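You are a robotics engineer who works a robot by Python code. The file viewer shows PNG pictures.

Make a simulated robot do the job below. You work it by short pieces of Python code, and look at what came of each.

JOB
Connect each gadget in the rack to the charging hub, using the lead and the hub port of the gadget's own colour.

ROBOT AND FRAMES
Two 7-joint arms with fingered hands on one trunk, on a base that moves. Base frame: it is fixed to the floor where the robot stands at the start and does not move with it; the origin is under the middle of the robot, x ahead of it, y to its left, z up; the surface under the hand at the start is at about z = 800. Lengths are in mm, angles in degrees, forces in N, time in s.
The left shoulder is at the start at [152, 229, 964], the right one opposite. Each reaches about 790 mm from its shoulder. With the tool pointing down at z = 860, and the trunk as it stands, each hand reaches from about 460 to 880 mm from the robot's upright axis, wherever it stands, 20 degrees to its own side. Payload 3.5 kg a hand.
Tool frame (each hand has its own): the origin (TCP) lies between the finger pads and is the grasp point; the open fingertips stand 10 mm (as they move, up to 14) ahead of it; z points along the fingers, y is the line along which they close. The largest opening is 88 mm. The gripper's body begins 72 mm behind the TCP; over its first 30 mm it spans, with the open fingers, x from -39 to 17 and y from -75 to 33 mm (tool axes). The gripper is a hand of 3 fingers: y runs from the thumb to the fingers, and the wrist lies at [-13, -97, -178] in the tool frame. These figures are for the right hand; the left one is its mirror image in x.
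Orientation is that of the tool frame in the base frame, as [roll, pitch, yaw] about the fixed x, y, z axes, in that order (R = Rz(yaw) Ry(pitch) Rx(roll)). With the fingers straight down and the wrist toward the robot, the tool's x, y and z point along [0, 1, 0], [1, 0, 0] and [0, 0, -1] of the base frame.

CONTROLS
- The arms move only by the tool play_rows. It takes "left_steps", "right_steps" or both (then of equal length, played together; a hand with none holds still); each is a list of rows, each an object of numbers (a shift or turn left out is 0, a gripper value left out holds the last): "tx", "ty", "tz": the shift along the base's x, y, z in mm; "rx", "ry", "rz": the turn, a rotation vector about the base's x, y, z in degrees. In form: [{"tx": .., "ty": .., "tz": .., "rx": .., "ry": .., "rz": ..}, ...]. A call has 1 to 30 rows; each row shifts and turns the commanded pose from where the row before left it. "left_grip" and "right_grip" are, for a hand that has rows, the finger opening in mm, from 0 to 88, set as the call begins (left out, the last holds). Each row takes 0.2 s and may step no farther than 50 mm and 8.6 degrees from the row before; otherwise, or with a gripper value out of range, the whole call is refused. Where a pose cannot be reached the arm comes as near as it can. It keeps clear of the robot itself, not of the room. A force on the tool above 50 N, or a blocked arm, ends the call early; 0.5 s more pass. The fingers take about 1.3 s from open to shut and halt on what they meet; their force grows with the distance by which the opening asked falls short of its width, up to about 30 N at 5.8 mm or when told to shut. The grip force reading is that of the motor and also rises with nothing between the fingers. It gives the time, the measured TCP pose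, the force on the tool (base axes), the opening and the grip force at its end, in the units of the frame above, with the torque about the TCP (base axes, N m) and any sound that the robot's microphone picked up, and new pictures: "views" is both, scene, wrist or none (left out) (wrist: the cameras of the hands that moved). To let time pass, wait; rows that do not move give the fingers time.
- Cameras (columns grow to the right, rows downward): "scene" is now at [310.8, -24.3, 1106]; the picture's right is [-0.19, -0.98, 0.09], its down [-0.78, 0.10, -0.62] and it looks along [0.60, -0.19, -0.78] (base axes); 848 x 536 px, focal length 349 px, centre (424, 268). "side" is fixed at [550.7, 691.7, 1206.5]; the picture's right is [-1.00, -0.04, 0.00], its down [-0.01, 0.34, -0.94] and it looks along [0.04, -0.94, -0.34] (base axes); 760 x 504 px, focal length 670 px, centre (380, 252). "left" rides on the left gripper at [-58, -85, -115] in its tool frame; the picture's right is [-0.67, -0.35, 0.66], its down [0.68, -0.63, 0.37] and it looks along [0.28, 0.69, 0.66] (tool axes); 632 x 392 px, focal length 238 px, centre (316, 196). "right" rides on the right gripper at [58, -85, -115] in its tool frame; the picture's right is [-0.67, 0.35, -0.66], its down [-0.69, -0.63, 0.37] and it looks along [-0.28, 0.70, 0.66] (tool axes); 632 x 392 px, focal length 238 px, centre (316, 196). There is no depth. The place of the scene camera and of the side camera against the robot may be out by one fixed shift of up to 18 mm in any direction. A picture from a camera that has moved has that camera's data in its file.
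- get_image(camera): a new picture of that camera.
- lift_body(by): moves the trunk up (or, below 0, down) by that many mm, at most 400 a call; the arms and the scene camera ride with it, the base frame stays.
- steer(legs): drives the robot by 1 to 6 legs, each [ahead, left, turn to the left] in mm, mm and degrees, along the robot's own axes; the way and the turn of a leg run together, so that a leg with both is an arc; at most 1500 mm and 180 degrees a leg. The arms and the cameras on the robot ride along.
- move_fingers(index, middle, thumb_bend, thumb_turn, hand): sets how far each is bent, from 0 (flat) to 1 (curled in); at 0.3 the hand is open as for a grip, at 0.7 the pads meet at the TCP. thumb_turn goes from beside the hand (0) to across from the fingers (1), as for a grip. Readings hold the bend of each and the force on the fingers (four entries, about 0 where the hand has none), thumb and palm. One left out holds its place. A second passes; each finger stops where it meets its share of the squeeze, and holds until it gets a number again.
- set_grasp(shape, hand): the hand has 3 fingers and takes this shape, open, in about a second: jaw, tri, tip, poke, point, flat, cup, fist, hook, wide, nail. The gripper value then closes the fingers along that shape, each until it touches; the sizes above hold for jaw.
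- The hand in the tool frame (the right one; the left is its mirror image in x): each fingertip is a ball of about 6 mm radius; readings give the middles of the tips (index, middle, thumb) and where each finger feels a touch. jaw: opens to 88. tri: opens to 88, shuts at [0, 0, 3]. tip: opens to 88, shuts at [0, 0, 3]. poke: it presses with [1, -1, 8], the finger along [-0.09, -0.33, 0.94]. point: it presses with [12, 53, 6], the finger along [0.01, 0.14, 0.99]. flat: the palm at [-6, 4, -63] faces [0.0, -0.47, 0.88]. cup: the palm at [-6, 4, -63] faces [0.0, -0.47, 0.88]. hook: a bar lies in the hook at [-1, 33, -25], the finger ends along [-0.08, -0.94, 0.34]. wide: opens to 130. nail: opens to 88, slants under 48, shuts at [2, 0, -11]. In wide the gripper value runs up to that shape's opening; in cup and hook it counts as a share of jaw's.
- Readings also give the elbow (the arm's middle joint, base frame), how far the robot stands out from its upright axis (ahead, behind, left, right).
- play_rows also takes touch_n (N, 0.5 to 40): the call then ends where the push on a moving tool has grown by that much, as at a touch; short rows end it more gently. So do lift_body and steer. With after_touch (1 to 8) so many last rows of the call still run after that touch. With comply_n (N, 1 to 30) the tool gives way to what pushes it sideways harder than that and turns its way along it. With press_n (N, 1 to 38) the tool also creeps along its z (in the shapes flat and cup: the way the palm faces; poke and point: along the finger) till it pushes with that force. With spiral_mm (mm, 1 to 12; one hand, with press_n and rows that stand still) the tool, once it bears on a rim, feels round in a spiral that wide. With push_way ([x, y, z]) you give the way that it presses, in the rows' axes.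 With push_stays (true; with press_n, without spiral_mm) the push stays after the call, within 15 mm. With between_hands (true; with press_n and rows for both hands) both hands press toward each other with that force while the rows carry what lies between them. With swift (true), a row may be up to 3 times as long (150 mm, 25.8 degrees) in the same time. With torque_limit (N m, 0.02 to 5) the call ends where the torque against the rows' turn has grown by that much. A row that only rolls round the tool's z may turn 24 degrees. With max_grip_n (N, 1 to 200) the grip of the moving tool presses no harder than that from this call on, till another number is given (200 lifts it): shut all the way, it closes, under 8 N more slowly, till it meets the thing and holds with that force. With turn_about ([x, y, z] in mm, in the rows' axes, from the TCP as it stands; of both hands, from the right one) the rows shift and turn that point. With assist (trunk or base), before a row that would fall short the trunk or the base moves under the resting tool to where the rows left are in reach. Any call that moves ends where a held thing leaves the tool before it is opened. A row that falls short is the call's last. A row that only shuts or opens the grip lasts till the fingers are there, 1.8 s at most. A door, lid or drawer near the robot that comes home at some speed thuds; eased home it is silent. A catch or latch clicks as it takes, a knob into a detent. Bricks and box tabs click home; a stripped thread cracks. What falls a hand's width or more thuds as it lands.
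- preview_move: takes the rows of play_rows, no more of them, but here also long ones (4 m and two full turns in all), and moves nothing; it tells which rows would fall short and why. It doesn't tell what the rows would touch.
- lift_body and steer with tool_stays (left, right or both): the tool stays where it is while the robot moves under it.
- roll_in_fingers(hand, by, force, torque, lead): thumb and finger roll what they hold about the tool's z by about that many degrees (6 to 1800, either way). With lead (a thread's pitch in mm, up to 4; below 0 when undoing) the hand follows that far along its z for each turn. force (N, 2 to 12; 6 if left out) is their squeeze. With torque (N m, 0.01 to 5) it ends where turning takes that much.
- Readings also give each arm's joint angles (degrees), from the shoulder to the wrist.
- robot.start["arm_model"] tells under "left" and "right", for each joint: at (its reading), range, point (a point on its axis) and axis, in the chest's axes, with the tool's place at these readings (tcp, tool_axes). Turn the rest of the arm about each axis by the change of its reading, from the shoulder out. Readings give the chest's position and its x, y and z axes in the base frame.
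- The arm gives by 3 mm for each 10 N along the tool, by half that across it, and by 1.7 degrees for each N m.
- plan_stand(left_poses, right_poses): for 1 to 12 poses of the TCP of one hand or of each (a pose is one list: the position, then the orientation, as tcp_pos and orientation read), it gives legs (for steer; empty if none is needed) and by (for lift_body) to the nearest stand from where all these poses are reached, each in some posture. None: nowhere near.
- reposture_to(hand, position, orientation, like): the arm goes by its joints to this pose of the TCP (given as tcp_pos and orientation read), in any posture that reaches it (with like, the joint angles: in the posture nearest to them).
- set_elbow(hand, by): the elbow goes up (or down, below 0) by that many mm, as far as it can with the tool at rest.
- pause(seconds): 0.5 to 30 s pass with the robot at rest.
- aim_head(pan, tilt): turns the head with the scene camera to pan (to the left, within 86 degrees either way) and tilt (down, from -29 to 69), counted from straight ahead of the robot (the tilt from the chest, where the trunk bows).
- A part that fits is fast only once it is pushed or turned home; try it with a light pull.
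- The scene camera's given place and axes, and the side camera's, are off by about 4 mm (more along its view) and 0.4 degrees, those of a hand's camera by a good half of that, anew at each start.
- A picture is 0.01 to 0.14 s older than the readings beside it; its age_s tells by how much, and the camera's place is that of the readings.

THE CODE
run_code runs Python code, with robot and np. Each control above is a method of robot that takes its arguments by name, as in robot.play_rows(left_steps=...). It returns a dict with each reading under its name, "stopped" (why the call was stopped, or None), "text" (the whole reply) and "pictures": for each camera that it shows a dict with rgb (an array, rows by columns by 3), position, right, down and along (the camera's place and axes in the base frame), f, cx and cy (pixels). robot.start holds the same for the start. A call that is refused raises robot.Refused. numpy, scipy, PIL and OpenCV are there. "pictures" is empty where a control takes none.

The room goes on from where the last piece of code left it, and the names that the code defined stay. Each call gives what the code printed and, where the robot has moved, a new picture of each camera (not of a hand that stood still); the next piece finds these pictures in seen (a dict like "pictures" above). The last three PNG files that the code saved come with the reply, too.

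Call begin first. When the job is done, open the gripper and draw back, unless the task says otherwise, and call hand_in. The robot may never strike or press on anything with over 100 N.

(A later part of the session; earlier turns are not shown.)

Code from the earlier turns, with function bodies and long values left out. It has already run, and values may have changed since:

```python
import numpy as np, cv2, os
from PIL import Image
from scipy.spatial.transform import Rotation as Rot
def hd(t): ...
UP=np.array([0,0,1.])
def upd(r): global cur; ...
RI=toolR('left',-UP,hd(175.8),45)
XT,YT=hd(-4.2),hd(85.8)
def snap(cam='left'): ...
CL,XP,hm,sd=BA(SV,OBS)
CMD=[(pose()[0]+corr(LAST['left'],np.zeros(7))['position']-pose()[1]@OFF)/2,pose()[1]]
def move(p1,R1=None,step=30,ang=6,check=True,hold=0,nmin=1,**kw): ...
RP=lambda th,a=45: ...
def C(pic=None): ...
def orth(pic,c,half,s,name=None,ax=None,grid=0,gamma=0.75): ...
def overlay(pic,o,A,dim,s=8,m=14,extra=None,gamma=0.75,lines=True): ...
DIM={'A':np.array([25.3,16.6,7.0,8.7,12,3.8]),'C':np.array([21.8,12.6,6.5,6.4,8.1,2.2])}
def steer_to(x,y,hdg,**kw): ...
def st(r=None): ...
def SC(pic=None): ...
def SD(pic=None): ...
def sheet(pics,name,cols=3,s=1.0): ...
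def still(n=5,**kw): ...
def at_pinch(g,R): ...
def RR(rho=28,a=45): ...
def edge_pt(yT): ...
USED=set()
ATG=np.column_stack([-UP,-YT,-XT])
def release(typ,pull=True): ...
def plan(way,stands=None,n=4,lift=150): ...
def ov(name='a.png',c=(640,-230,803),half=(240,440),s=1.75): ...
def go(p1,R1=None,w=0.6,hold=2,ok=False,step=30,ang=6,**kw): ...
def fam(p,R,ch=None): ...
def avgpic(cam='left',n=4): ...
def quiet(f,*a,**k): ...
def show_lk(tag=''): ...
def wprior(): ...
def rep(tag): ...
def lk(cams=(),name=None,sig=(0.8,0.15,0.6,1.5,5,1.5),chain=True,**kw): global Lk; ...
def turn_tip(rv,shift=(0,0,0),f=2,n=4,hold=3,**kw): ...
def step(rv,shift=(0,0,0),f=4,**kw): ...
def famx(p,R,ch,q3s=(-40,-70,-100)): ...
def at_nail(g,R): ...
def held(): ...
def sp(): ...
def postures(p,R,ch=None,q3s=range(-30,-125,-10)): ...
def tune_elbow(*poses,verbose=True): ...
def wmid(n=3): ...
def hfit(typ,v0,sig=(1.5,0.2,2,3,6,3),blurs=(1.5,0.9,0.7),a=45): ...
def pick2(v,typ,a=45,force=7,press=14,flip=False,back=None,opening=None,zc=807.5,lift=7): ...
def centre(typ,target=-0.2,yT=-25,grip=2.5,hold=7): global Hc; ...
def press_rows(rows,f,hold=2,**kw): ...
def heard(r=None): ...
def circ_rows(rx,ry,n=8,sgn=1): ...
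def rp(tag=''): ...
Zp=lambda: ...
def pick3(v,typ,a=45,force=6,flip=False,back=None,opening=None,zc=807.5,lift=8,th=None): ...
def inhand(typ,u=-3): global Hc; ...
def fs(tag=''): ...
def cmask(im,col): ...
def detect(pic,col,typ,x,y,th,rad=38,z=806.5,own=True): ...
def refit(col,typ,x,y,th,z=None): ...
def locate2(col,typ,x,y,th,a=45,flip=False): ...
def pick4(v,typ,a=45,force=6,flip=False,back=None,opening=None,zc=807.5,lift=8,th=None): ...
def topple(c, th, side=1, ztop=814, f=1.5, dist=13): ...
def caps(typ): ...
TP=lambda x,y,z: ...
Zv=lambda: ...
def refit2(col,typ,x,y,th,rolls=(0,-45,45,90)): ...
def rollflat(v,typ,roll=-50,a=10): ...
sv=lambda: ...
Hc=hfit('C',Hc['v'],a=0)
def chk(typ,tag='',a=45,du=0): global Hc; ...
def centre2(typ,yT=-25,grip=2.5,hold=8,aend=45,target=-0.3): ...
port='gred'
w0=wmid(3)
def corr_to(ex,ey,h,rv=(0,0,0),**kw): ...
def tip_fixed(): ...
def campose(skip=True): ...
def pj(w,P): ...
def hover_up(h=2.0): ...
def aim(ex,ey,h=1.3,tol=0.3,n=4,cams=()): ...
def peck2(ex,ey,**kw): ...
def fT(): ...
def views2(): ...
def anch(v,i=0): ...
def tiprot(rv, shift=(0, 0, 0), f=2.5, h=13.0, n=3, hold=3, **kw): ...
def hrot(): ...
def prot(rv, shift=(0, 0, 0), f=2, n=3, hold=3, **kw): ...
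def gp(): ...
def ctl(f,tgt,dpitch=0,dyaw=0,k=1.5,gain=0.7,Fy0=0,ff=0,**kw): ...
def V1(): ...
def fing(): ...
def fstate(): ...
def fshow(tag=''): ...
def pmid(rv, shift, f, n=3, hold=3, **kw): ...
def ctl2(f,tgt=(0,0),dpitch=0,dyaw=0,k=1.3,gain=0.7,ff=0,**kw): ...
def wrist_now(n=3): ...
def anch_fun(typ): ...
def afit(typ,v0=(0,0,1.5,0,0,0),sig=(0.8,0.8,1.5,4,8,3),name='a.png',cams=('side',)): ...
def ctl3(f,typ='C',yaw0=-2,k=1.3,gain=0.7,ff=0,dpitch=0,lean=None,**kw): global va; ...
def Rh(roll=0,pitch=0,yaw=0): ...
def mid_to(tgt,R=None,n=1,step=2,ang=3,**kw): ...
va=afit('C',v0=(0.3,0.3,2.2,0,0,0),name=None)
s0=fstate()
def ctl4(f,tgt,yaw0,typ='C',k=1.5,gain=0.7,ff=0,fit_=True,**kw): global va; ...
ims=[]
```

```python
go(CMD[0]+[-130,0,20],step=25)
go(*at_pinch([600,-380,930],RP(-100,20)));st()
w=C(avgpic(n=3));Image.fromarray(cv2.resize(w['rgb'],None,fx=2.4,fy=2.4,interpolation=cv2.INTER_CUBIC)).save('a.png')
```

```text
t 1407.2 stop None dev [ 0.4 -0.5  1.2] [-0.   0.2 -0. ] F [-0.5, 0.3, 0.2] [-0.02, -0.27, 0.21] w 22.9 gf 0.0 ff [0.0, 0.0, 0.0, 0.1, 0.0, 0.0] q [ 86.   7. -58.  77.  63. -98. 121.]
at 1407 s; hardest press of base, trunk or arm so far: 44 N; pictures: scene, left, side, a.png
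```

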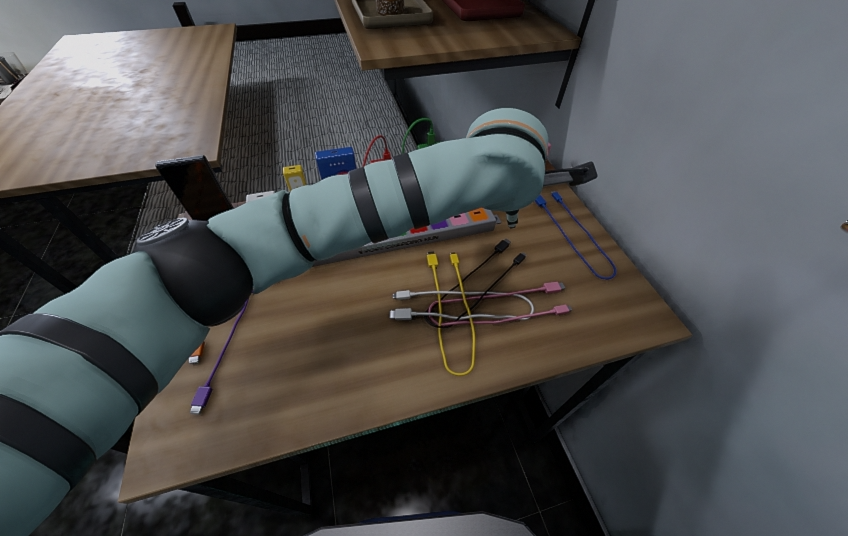

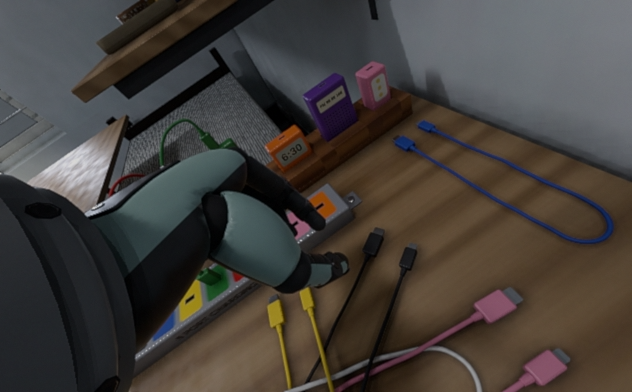

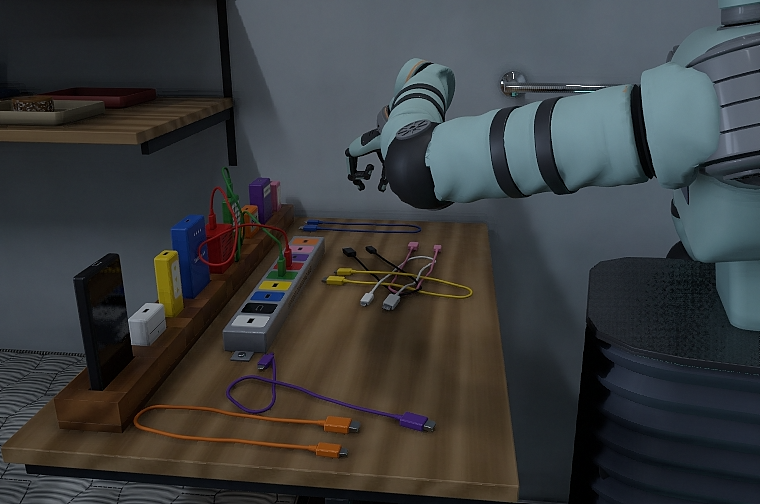

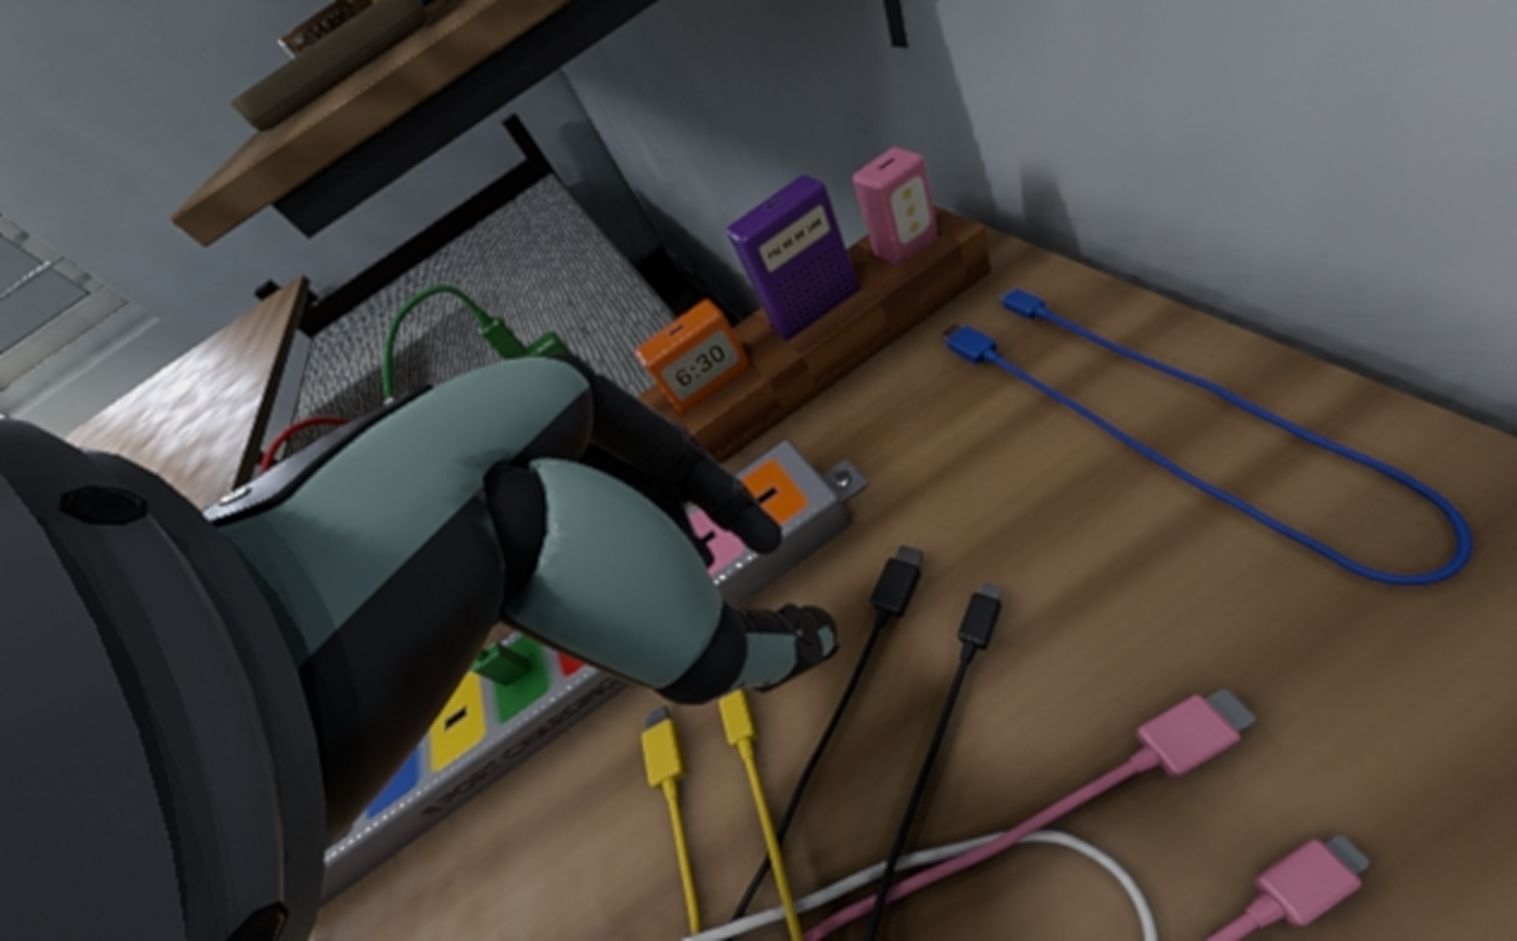

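```python
go(*at_pinch([590,-270,895],RP(-100,20)))
w=C(avgpic(n=4));print(w['position'],w['along'])
go(*at_pinch([625,-230,880],RP(-110,20)))
w2=C(avgpic(n=4))
sheet([orth(w,[530,-330,804],(110,110),3.5,None,grid=50,gamma=0.6),orth(SC(avgpic('scene',4)),[530,-330,804],(110,110),3.5,None,grid=50,gamma=0.6)],'a.png',2)
Image.fromarray(cv2.resize(w['rgb'],None,fx=2.4,fy=2.4,interpolation=cv2.INTER_CUBIC)).save('b.png')
```

```text
[ 503.9 -270.8 1026.6] [ 0.7 -0.1 -0.7]
at 1410 s; hardest press of base, trunk or arm so far: 44 N; pictures: scene, left, side, a.png, b.png
```

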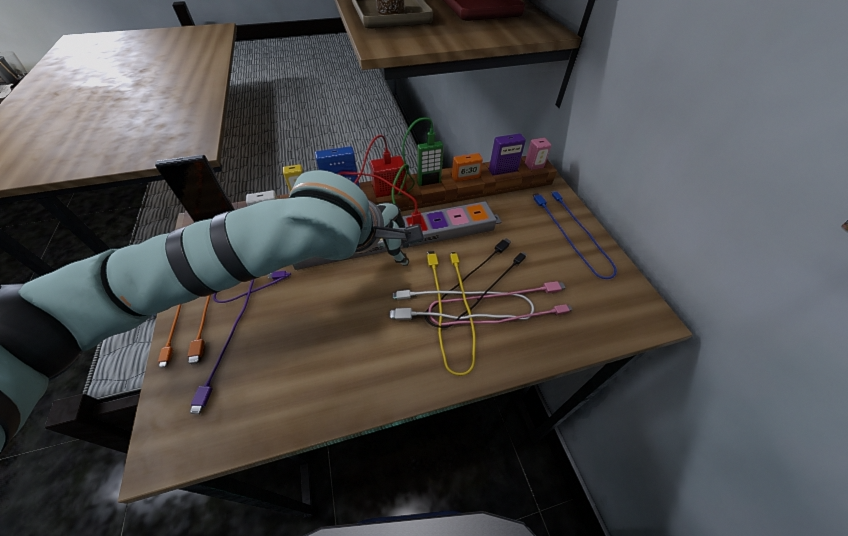

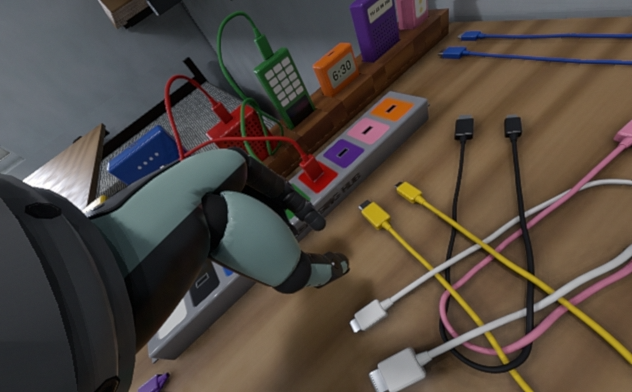

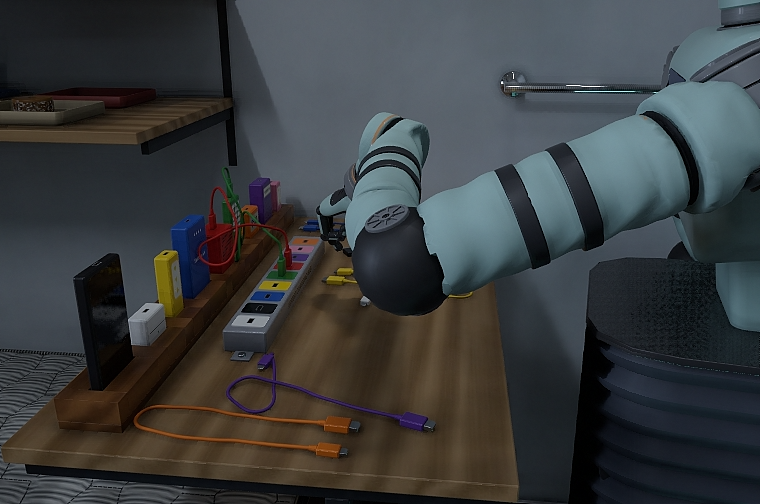

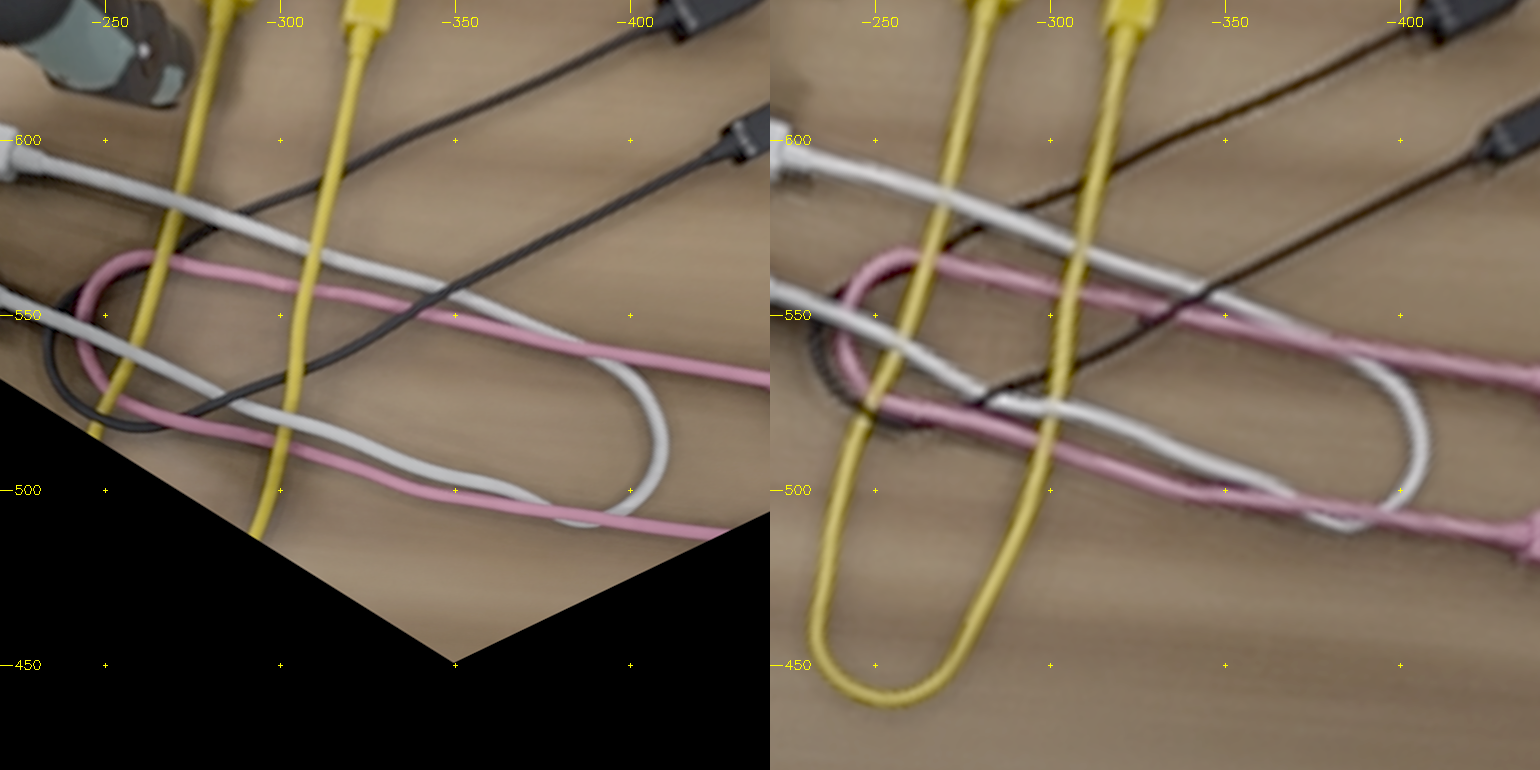

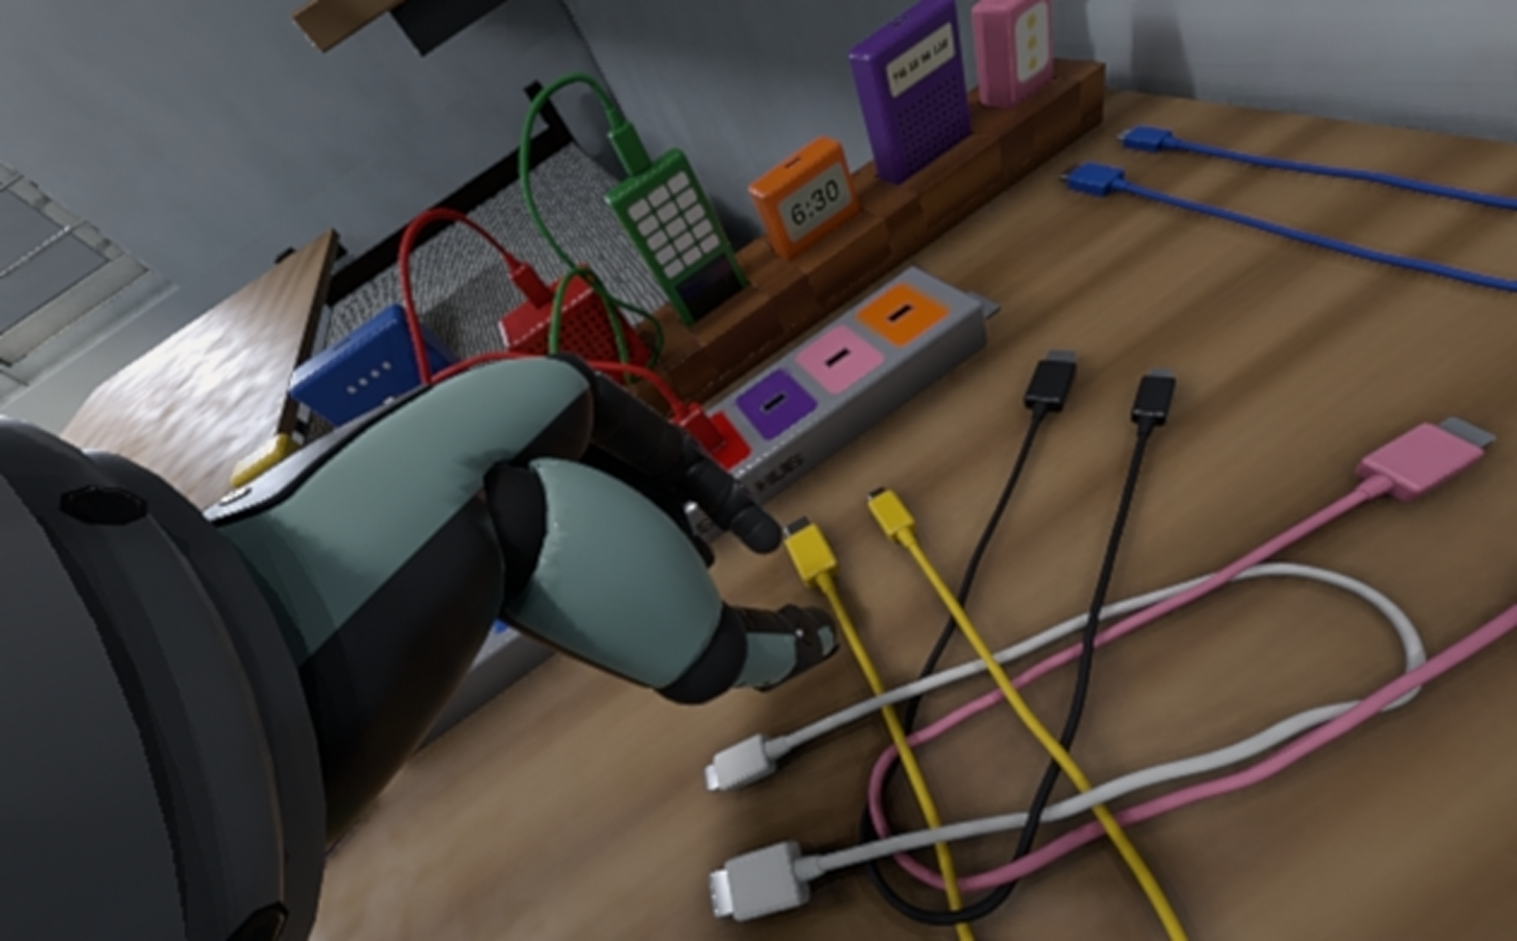

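```python
go(*at_pinch([640,-150,930],RP(-120,10)))
def pickway(x,y,th,flip=False,a=0):
    R=RP(th+(180 if flip else 0),a);g=np.array([x,y,807.5])-hd(th)*13
    return [at_pinch(g+[0,0,50],R),at_pinch(g,R)]
ge=edge_pt(-25);cway=[at_pinch(ge+[0,0,40],RR(28,0)[0]),at_pinch(ge,RR(28,0)[0]),at_pinch(ge,RR(28,45)[0])]
print('pick');plan(pickway(520,99,158),stands=['here',(30,-120,0),(60,-120,-10),(60,-100,-15),(90,-56,-15),(30,-60,-15),(60,-160,-10)],n=7)
print('centre');plan(cway,stands=['here',(30,-120,0),(60,-120,-10),(60,-100,-15),(90,-56,-15),(30,-60,-15),(60,-160,-10)],n=7)
ov('a.png')
```

```text
pick
   (71, (30, -120, 0), array([ 77.,  63., -75.,  81., -78.,  85.,  68.]), array([ 73.,  59., -76.,  77., -78.,  81.,  65.]))
   (68, (30, -60, -15), array([ 49.,  75., -45.,  99., -88.,  83.,  83.]), array([ 46.,  71., -47.,  95., -90.,  79.,  81.]))
   (66, (60, -120, -10), array([ 48.,  78., -45., 100., -86.,  86.,  76.]), array([ 45.,  74., -47.,  96., -88.,  82.,  74.]))
   (64, (60, -160, -10), array([ 46.,  83., -45.,  97., -83.,  87.,  68.]), array([ 43.,  78., -47.,  94., -85.,  83.,  66.]))
   (58, (60, -100, -15), array([ 43.,  85., -45., 105., -80.,  78.,  80.]), array([ 41.,  81., -48., 102., -82.,  74.,  78.]))
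   (45, (90, -56, -15), array([ 44.,  83., -45., 114., -84.,  72.,  93.]), array([ 41.,  78., -48., 110., -87.,  69.,  91.]))
   (33, 'here', array([ 40.,  90., -45., 122., -80.,  65.,  94.]), array([ 37.,  85., -49., 118., -84.,  62.,  93.]))
centre
   (31, (60, -100, -15), array([ 50.,  43., -45., 104.,  23., -88.,  98.]), array([ 36.,  50., -39.,  91.,  -4., -13., 107.]))
   (30, (60, -120, -10), array([ 72.,  51., -75., 101.,  30., -82., 117.]), array([ 47.,  52., -54.,  87., -32., -12., 142.]))
   (30, (30, -60, -15), array([ 55.,  35., -45.,  92.,  21., -84.,  94.]), array([ 43.,  44., -42.,  81.,   1., -13., 101.]))
   (23, (90, -56, -15), array([ 50.,  35., -45., 105.,  22., -97., 100.]), array([ 36.,  47., -42.,  96.,  -7., -23., 113.]))
   (20, (60, -160, -10), array([ 70.,  57., -75., 105.,  28., -77., 117.]), array([ 41.,  55., -47.,  87., -36.,  -5., 141.]))
   (19, 'here', array([  46.,   37.,  -45.,  114.,   23., -103.,  103.]), array([ 31.,  51., -43., 105., -12., -28., 120.]))
   (17, (30, -120, 0), array([  98.,   33., -105.,   81.,   34.,  -62.,  128.]), array([ 58.,  33., -54.,  64., -59.,   3., 155.]))
at 1411 s; hardest press of base, trunk or arm so far: 44 N; pictures: scene, left, side, a.png
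```

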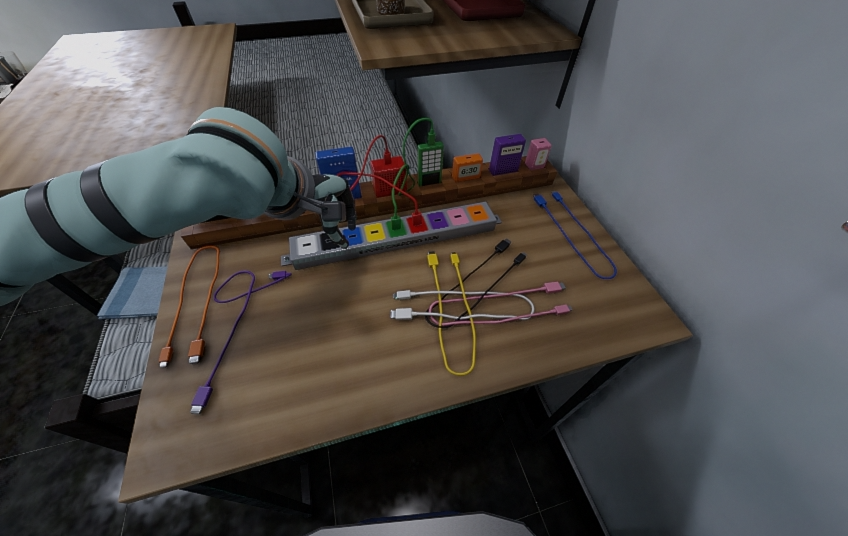

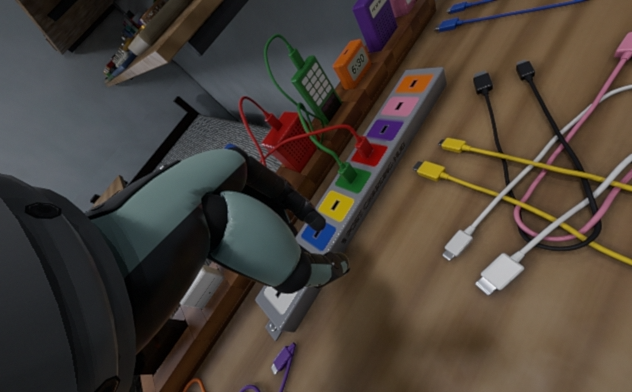

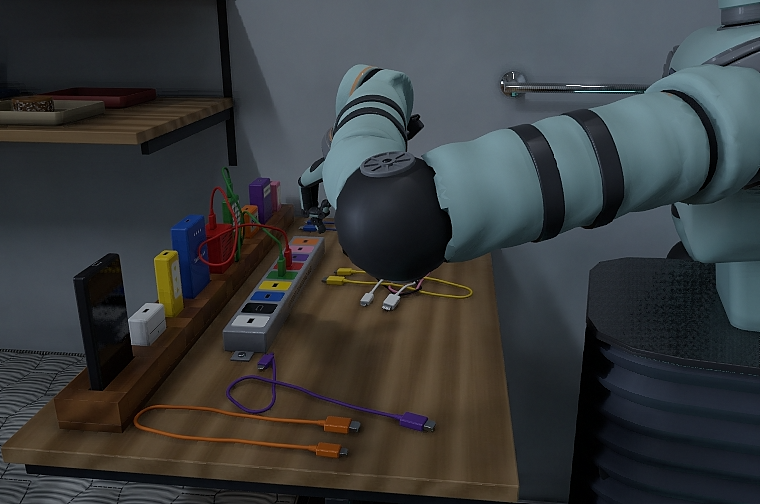

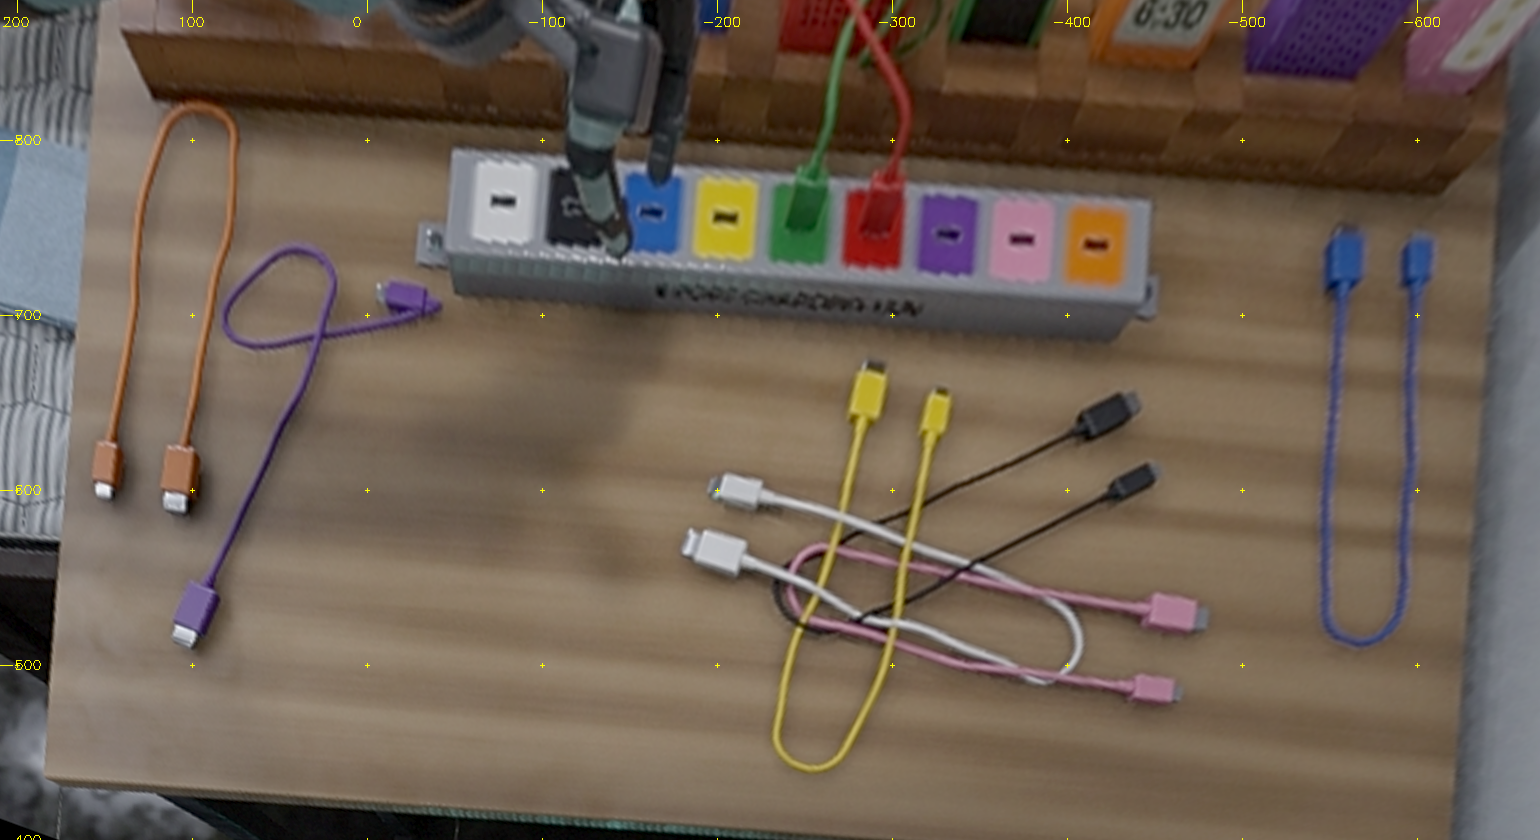

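```python
steer_to(60,-100,-15,tool_stays='left')
go(*at_pinch([600,0,900],RP(-160,0)))
col,typ='purple','A'
v,im=locate2(col,typ,520,100,160,a=0);st();print(cur['left_elbow']);sheet(im,'a.png',3)
```

```text
steer None [58.8, -100.6, -15.6] [615.0, 263.0, 479.0, 370.0]
detect 0.86 [520.3  99.4] 160
fit6 [520.1  99.8 805.1 157.6   1.    3.6] sd [0.1 0.2 0.4 0.2 0.3 0.6] shifts [-0.6 -0.   0.1 -0.9  0.9  0.2]
t 1417.6 stop None dev [ 0.8 -0.3 -0.6] [-0.2  0.   0.1] F [-0.3, 0.6, 0.0] [-0.49, -0.1, 0.15] w 27.3 gf 0.0 ff [0.1, 0.0, 0.0, 0.0, 0.0, 0.1] q [ 41.  75. -34.  98. 140. -88. -47.] 
[387.1, 339.4, 1058.8]
at 1418 s; hardest press of base, trunk or arm so far: 44 N; pictures: scene, right, left, side, a.png
```

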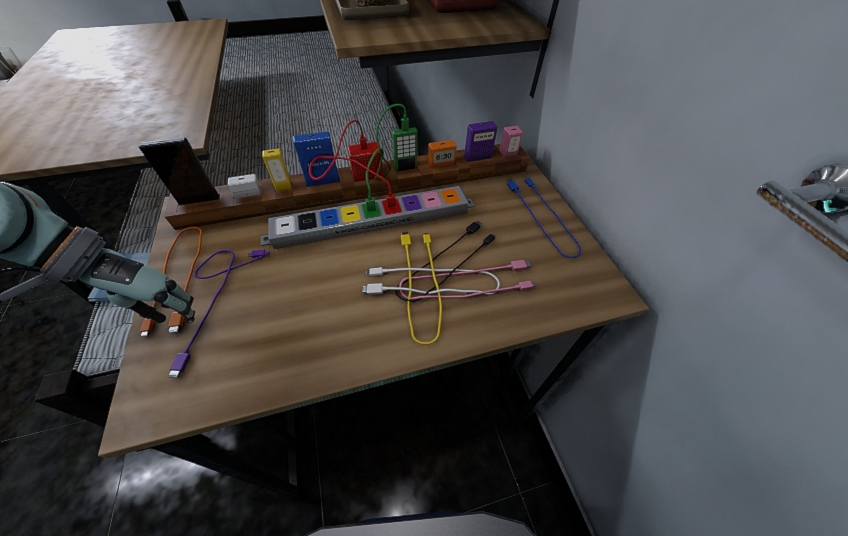

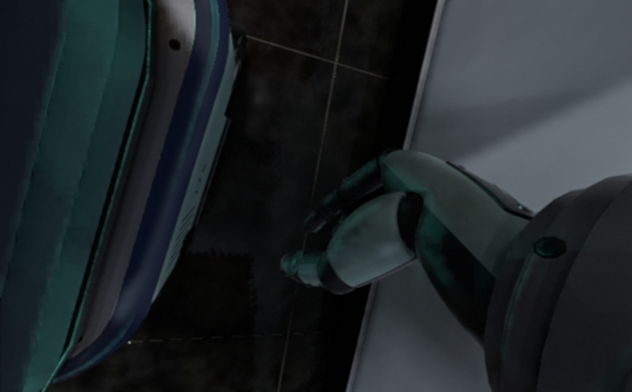

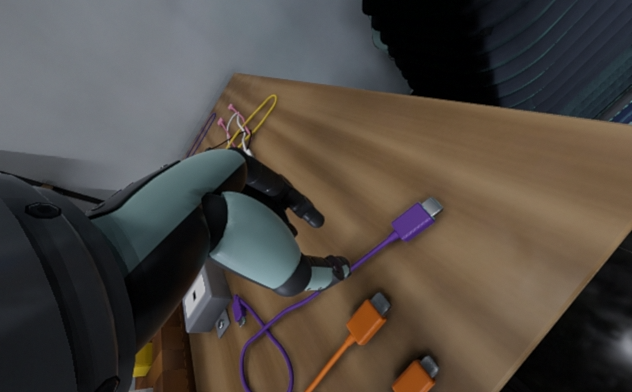

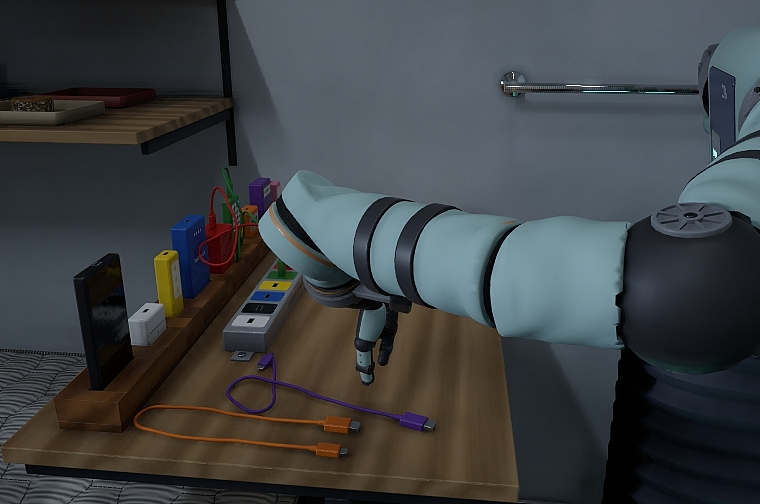

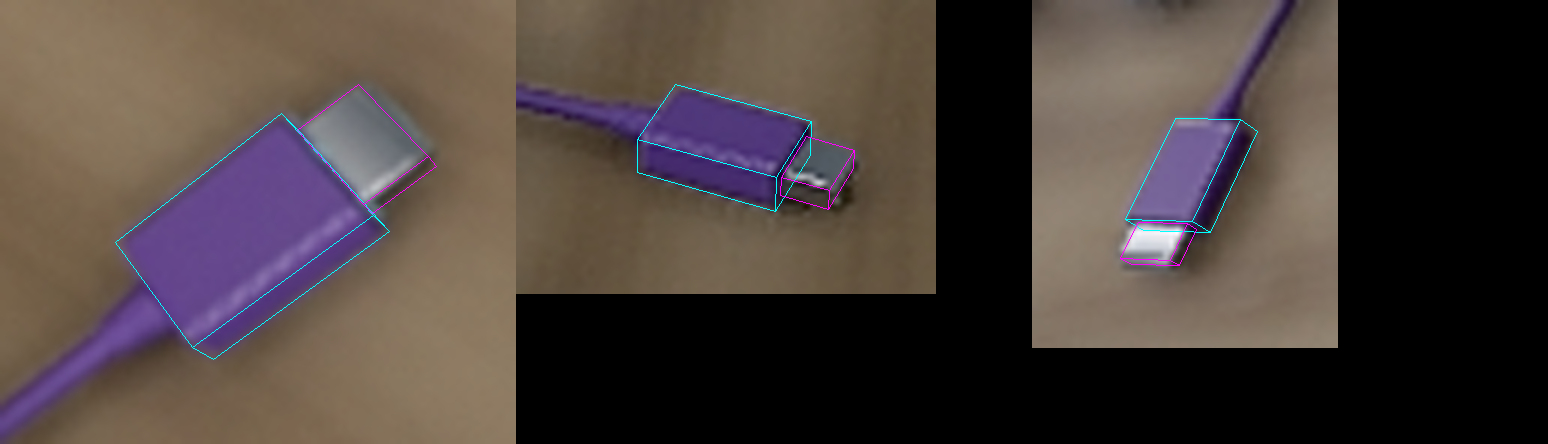

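```python
def grab(v,typ,force=10,**kw):
    global Hc,w0
    pick4(v,typ,a=0,force=force,**kw)
    w0=wmid(3);Hc=hfit(typ,[0.8,w0,-3.5,0,0,0],sig=(1.5,0.2,2,4,6,3),blurs=(2,1.2,0.7),a=0);print('hand',Hc['v'].round(1),cur['left_fingertips'])
grab(v,typ)
sheet([Zv()],'a.png',1)
```

```text
down: pinch z 807.5 [0.04, -0.14, 1.69] [0.1, 0.1, 0.0, 0.1, 1.7, 0.0]
shut t 1426.7 ff 9.7 10.0 gf 9.9 w 12.2 tips [0.0, 12.0, 2.9] [0.0, -11.9, 2.1] bend [0.64, 1.0, 0.65, 1.0]
[0.07, 0.68, 1.03]
lifted t 1427.8 ff 9.2 9.2 gf 10.0 w 12.3 tips [0.0, 12.0, 2.9] [0.0, -11.9, 2.1] bend [0.64, 1.0, 0.65, 1.0]
hand [ 0.4  0.7 -3.2  0.9 -2.6 -0.9] [[0.0, 12.0, 2.9], [6.8, -2.2, -49.1], [0.0, -11.9, 2.1]]
at 1428 s; hardest press of base, trunk or arm so far: 44 N; pictures: scene, left, side, a.png
```

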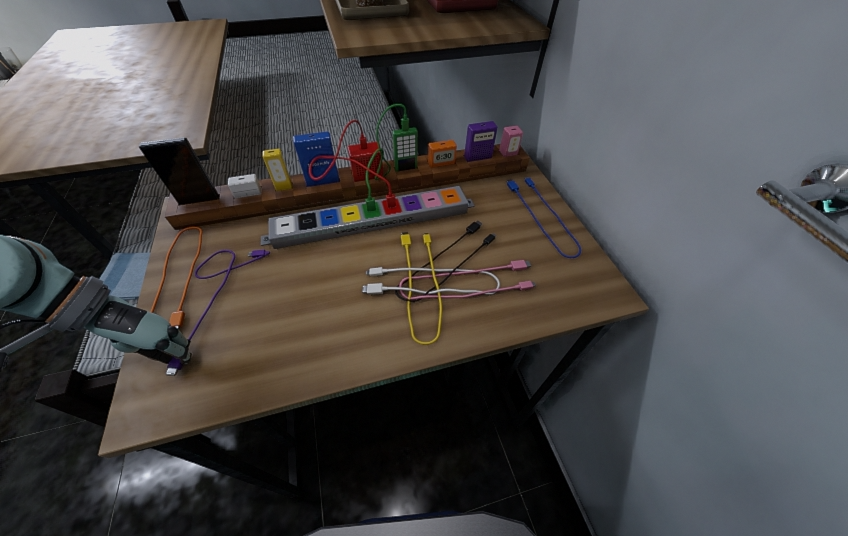

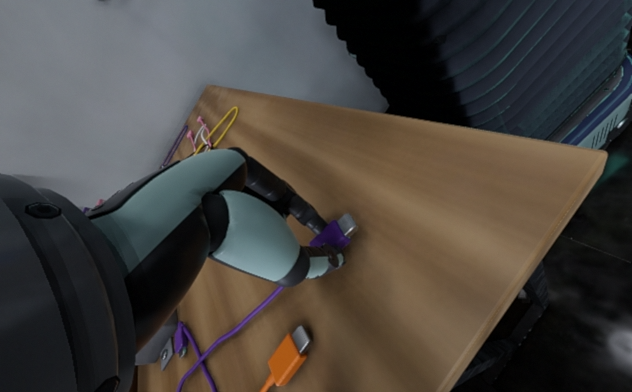

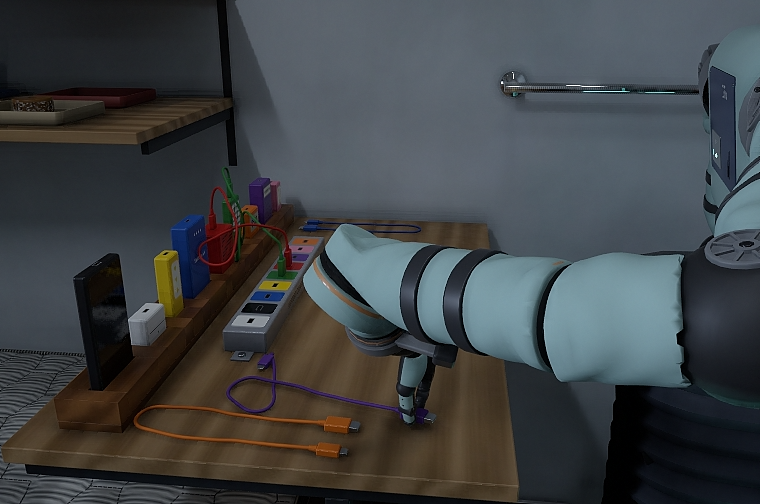

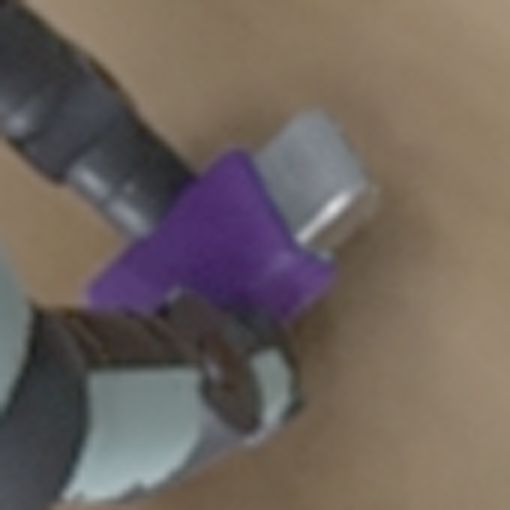

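```python
go(CMD[0]+[0,0,30],step=8)
go(*at_pinch([600,-40,850],RP(-130,0)),step=15,ang=5);chk(typ,'carry',0)
ims=centre2(typ)
still(6,left_grip=0,max_grip_n=8);go(CMD[0]+RR(28)[1]*14,step=3);go(*at_pinch([650,-110,900],RP(-100,45)));chk(typ,'air');ims.append(Zv())
sheet(ims,'a.png',4)
```

```text
carry t 1434.2 ff 9.3 gf 10.3 w 12.3 hand [-0.2  0.8 -3.6 -3.7 -1.1  0.2] tips [0.0, 12.0, 2.9] [0.3, -13.0, 2.8]
over t 1437.3 ff 9.1 gf 9.8 w 12.3 hand [-0.8  1.1 -4.6 -4.9 -2.   0.9] tips [0.0, 12.0, 2.9] [0.3, -13.0, 2.8]
contact at -1.5
loose t 1441.8 ff 2.9 gf 2.5 w 12.2 hand [-0.8  1.  -4.8 -1.1 -2.9 -0.7] tips [0.0, 12.0, 2.9] [0.6, -12.6, 2.3]
a 11 F 2.5 t 1443.1 ff 2.9 gf 3.3 w 13.5 hand [-0.6  1.1 -2.8 -4.7  0.2  0.2] tips [0.6, 13.4, 3.8] [-0.7, -13.6, 2.8]
a 22 F 2.7 t 1444.5 ff 2.6 gf 3.3 w 14.0 hand [-0.5  1.2 -1.5 -5.7  5.4  2.2] tips [-1.5, 12.1, 3.7] [0.3, -13.9, 2.7]
a 33 F 3.8 t 1445.7 ff 2.7 gf 1.7 w 14.0 hand [ 0.8  1.2 -0.1 -5.3  1.5 -0.5] tips [-1.5, 12.1, 3.7] [0.3, -13.9, 2.7]
a 45 F 2.6 t 1447.0 ff 2.9 gf 2.5 w 14.0 hand [ 1.4  1.2  0.8 -4.6 -1.9 -3.5] tips [-1.5, 12.1, 3.7] [0.3, -13.9, 2.7]
elbow 942.3 -> 1039.6 
air t 1452.6 ff 7.0 gf 7.6 w 11.7 hand [ 1.4  1.2  0.2  2.2 -6.6 -3.2] tips [-1.3, 10.9, 3.0] [0.0, -12.4, 2.9]
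at 1453 s; hardest press of base, trunk or arm so far: 44 N; pictures: scene, left, side, a.png
```

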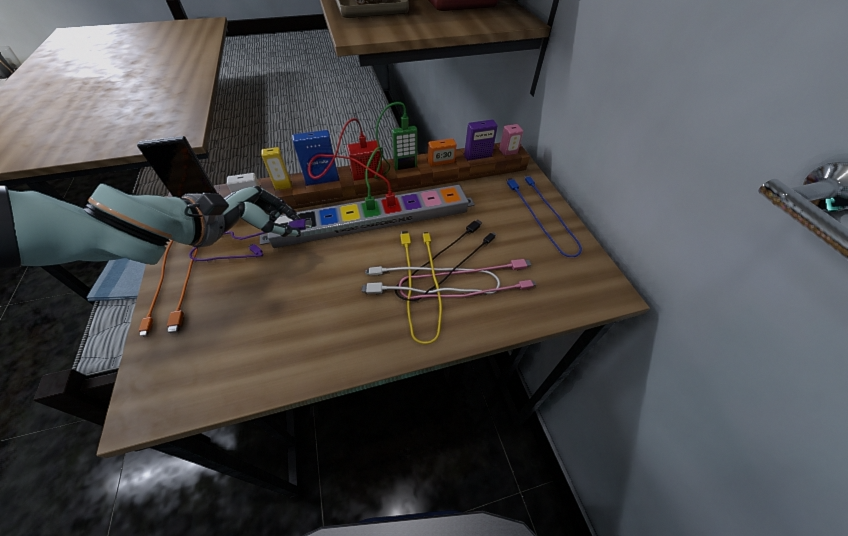

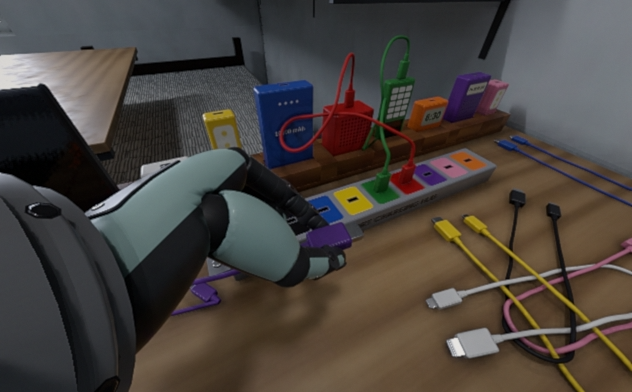

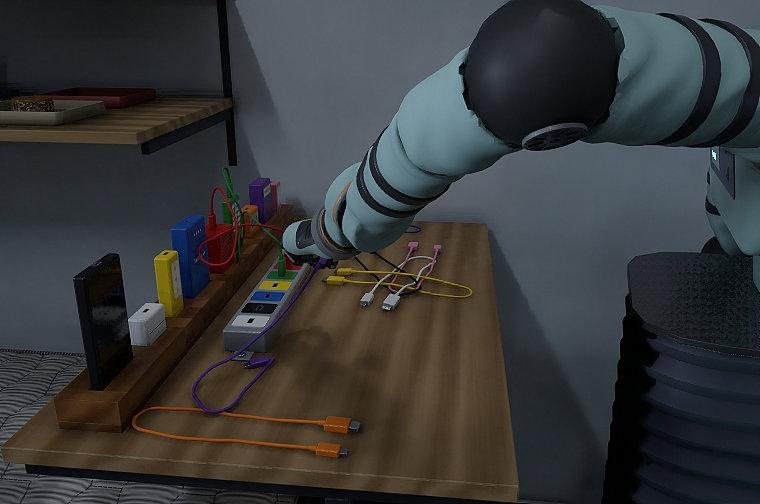

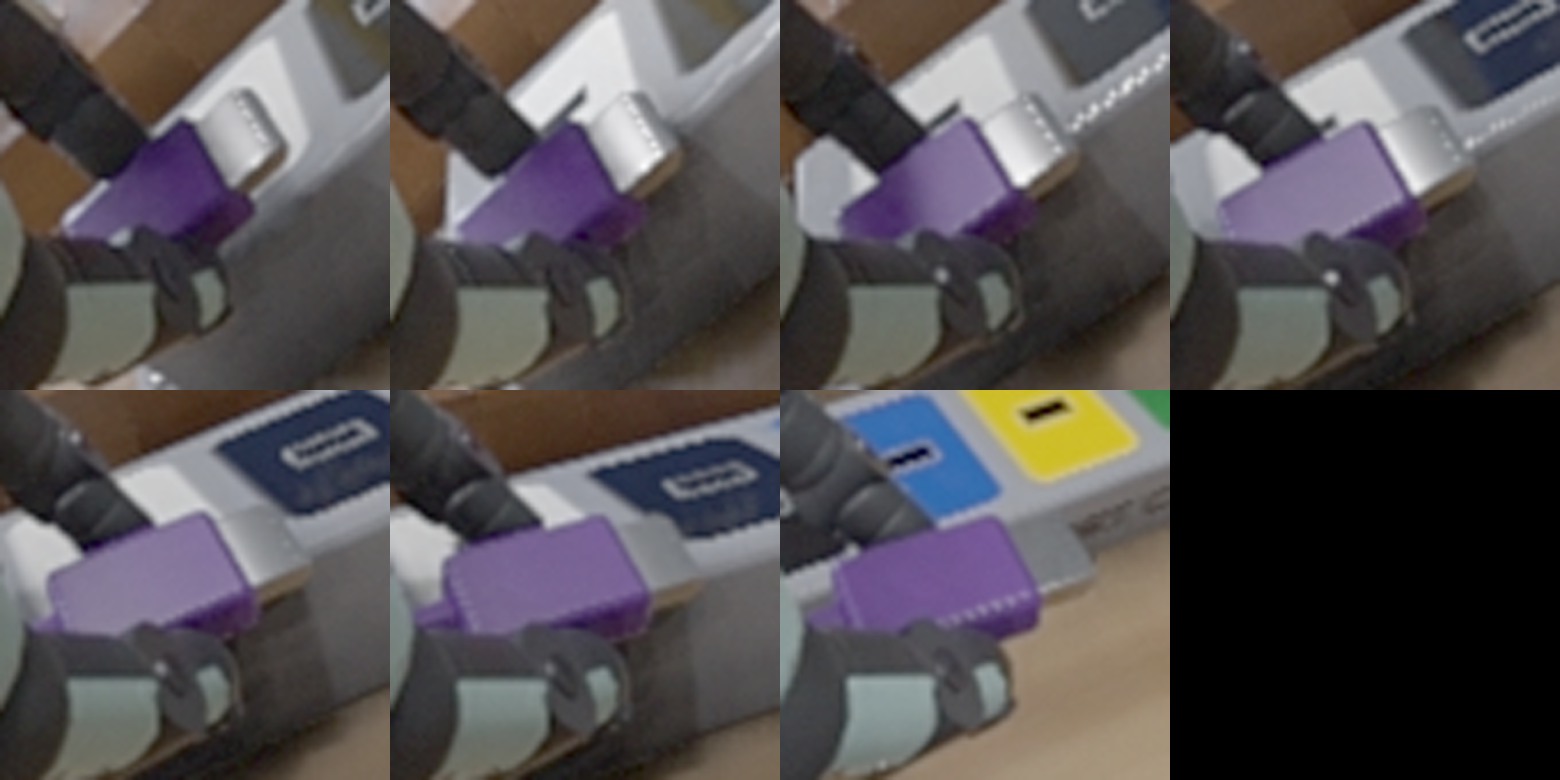

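```python
port='hpurple'
def insway(port,h=30): 
    P=XP[port];return [at_pinch(P+[0,0,h],Rh()),at_pinch(P+[0,0,18],Rh(9,0,0)),at_pinch(P+[0,0,18],Rh(2,18,0)),at_pinch(P+[0,0,12],Rh(-8,18,6))]
o=plan(insway(port),stands=['here',(90,-56,-15),(90,-55,-35),(60,-100,-25),(60,-100,-35),(90,-100,-25),(30,-100,-25),(60,-150,-25),(120,-100,-25)],n=9)
print(cur['left_joint angles'],cur['left_elbow'])
```

```text
(67, (90, -55, -35), array([ 76.,  49., -75.,  88.,  41., -49.,  22.]), array([ 77.,  49., -76.,  81.,  57., -38.,  21.]))
   (61, (120, -100, -25), array([ 77.,  41., -75.,  91.,  40., -51.,  20.]), array([ 78.,  42., -76.,  84.,  57., -41.,  19.]))
   (60, (90, -100, -25), array([ 78.,  41., -75.,  84.,  43., -45.,  13.]), array([ 81.,  41., -78.,  76.,  64., -35.,  10.]))
   (59, (60, -100, -35), array([ 74.,  56., -75.,  90.,  41., -43.,  18.]), array([ 78.,  56., -80.,  82.,  62., -31.,  15.]))
   (58, (60, -100, -25), array([ 79.,  39., -75.,  76.,  47., -39.,   5.]), array([ 83.,  39., -80.,  67.,  74., -30.,  -2.]))
   (54, (60, -150, -25), array([ 76.,  48., -75.,  86.,  46., -38.,   7.]), array([ 82.,  48., -83.,  77.,  72., -28.,   1.]))
   (51, (30, -100, -25), array([ 80.,  37., -75.,  68.,  54., -34.,  -6.]), array([ 83.,  35., -79.,  56.,  89., -29., -20.]))
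[93.5, 72.0, -104.3, 107.6, 21.3, -15.3, 144.8] [459.3, 259.7, 1169.7]
at 1453 s; hardest press of base, trunk or arm so far: 44 N; pictures: none, as the robot has not moved
```

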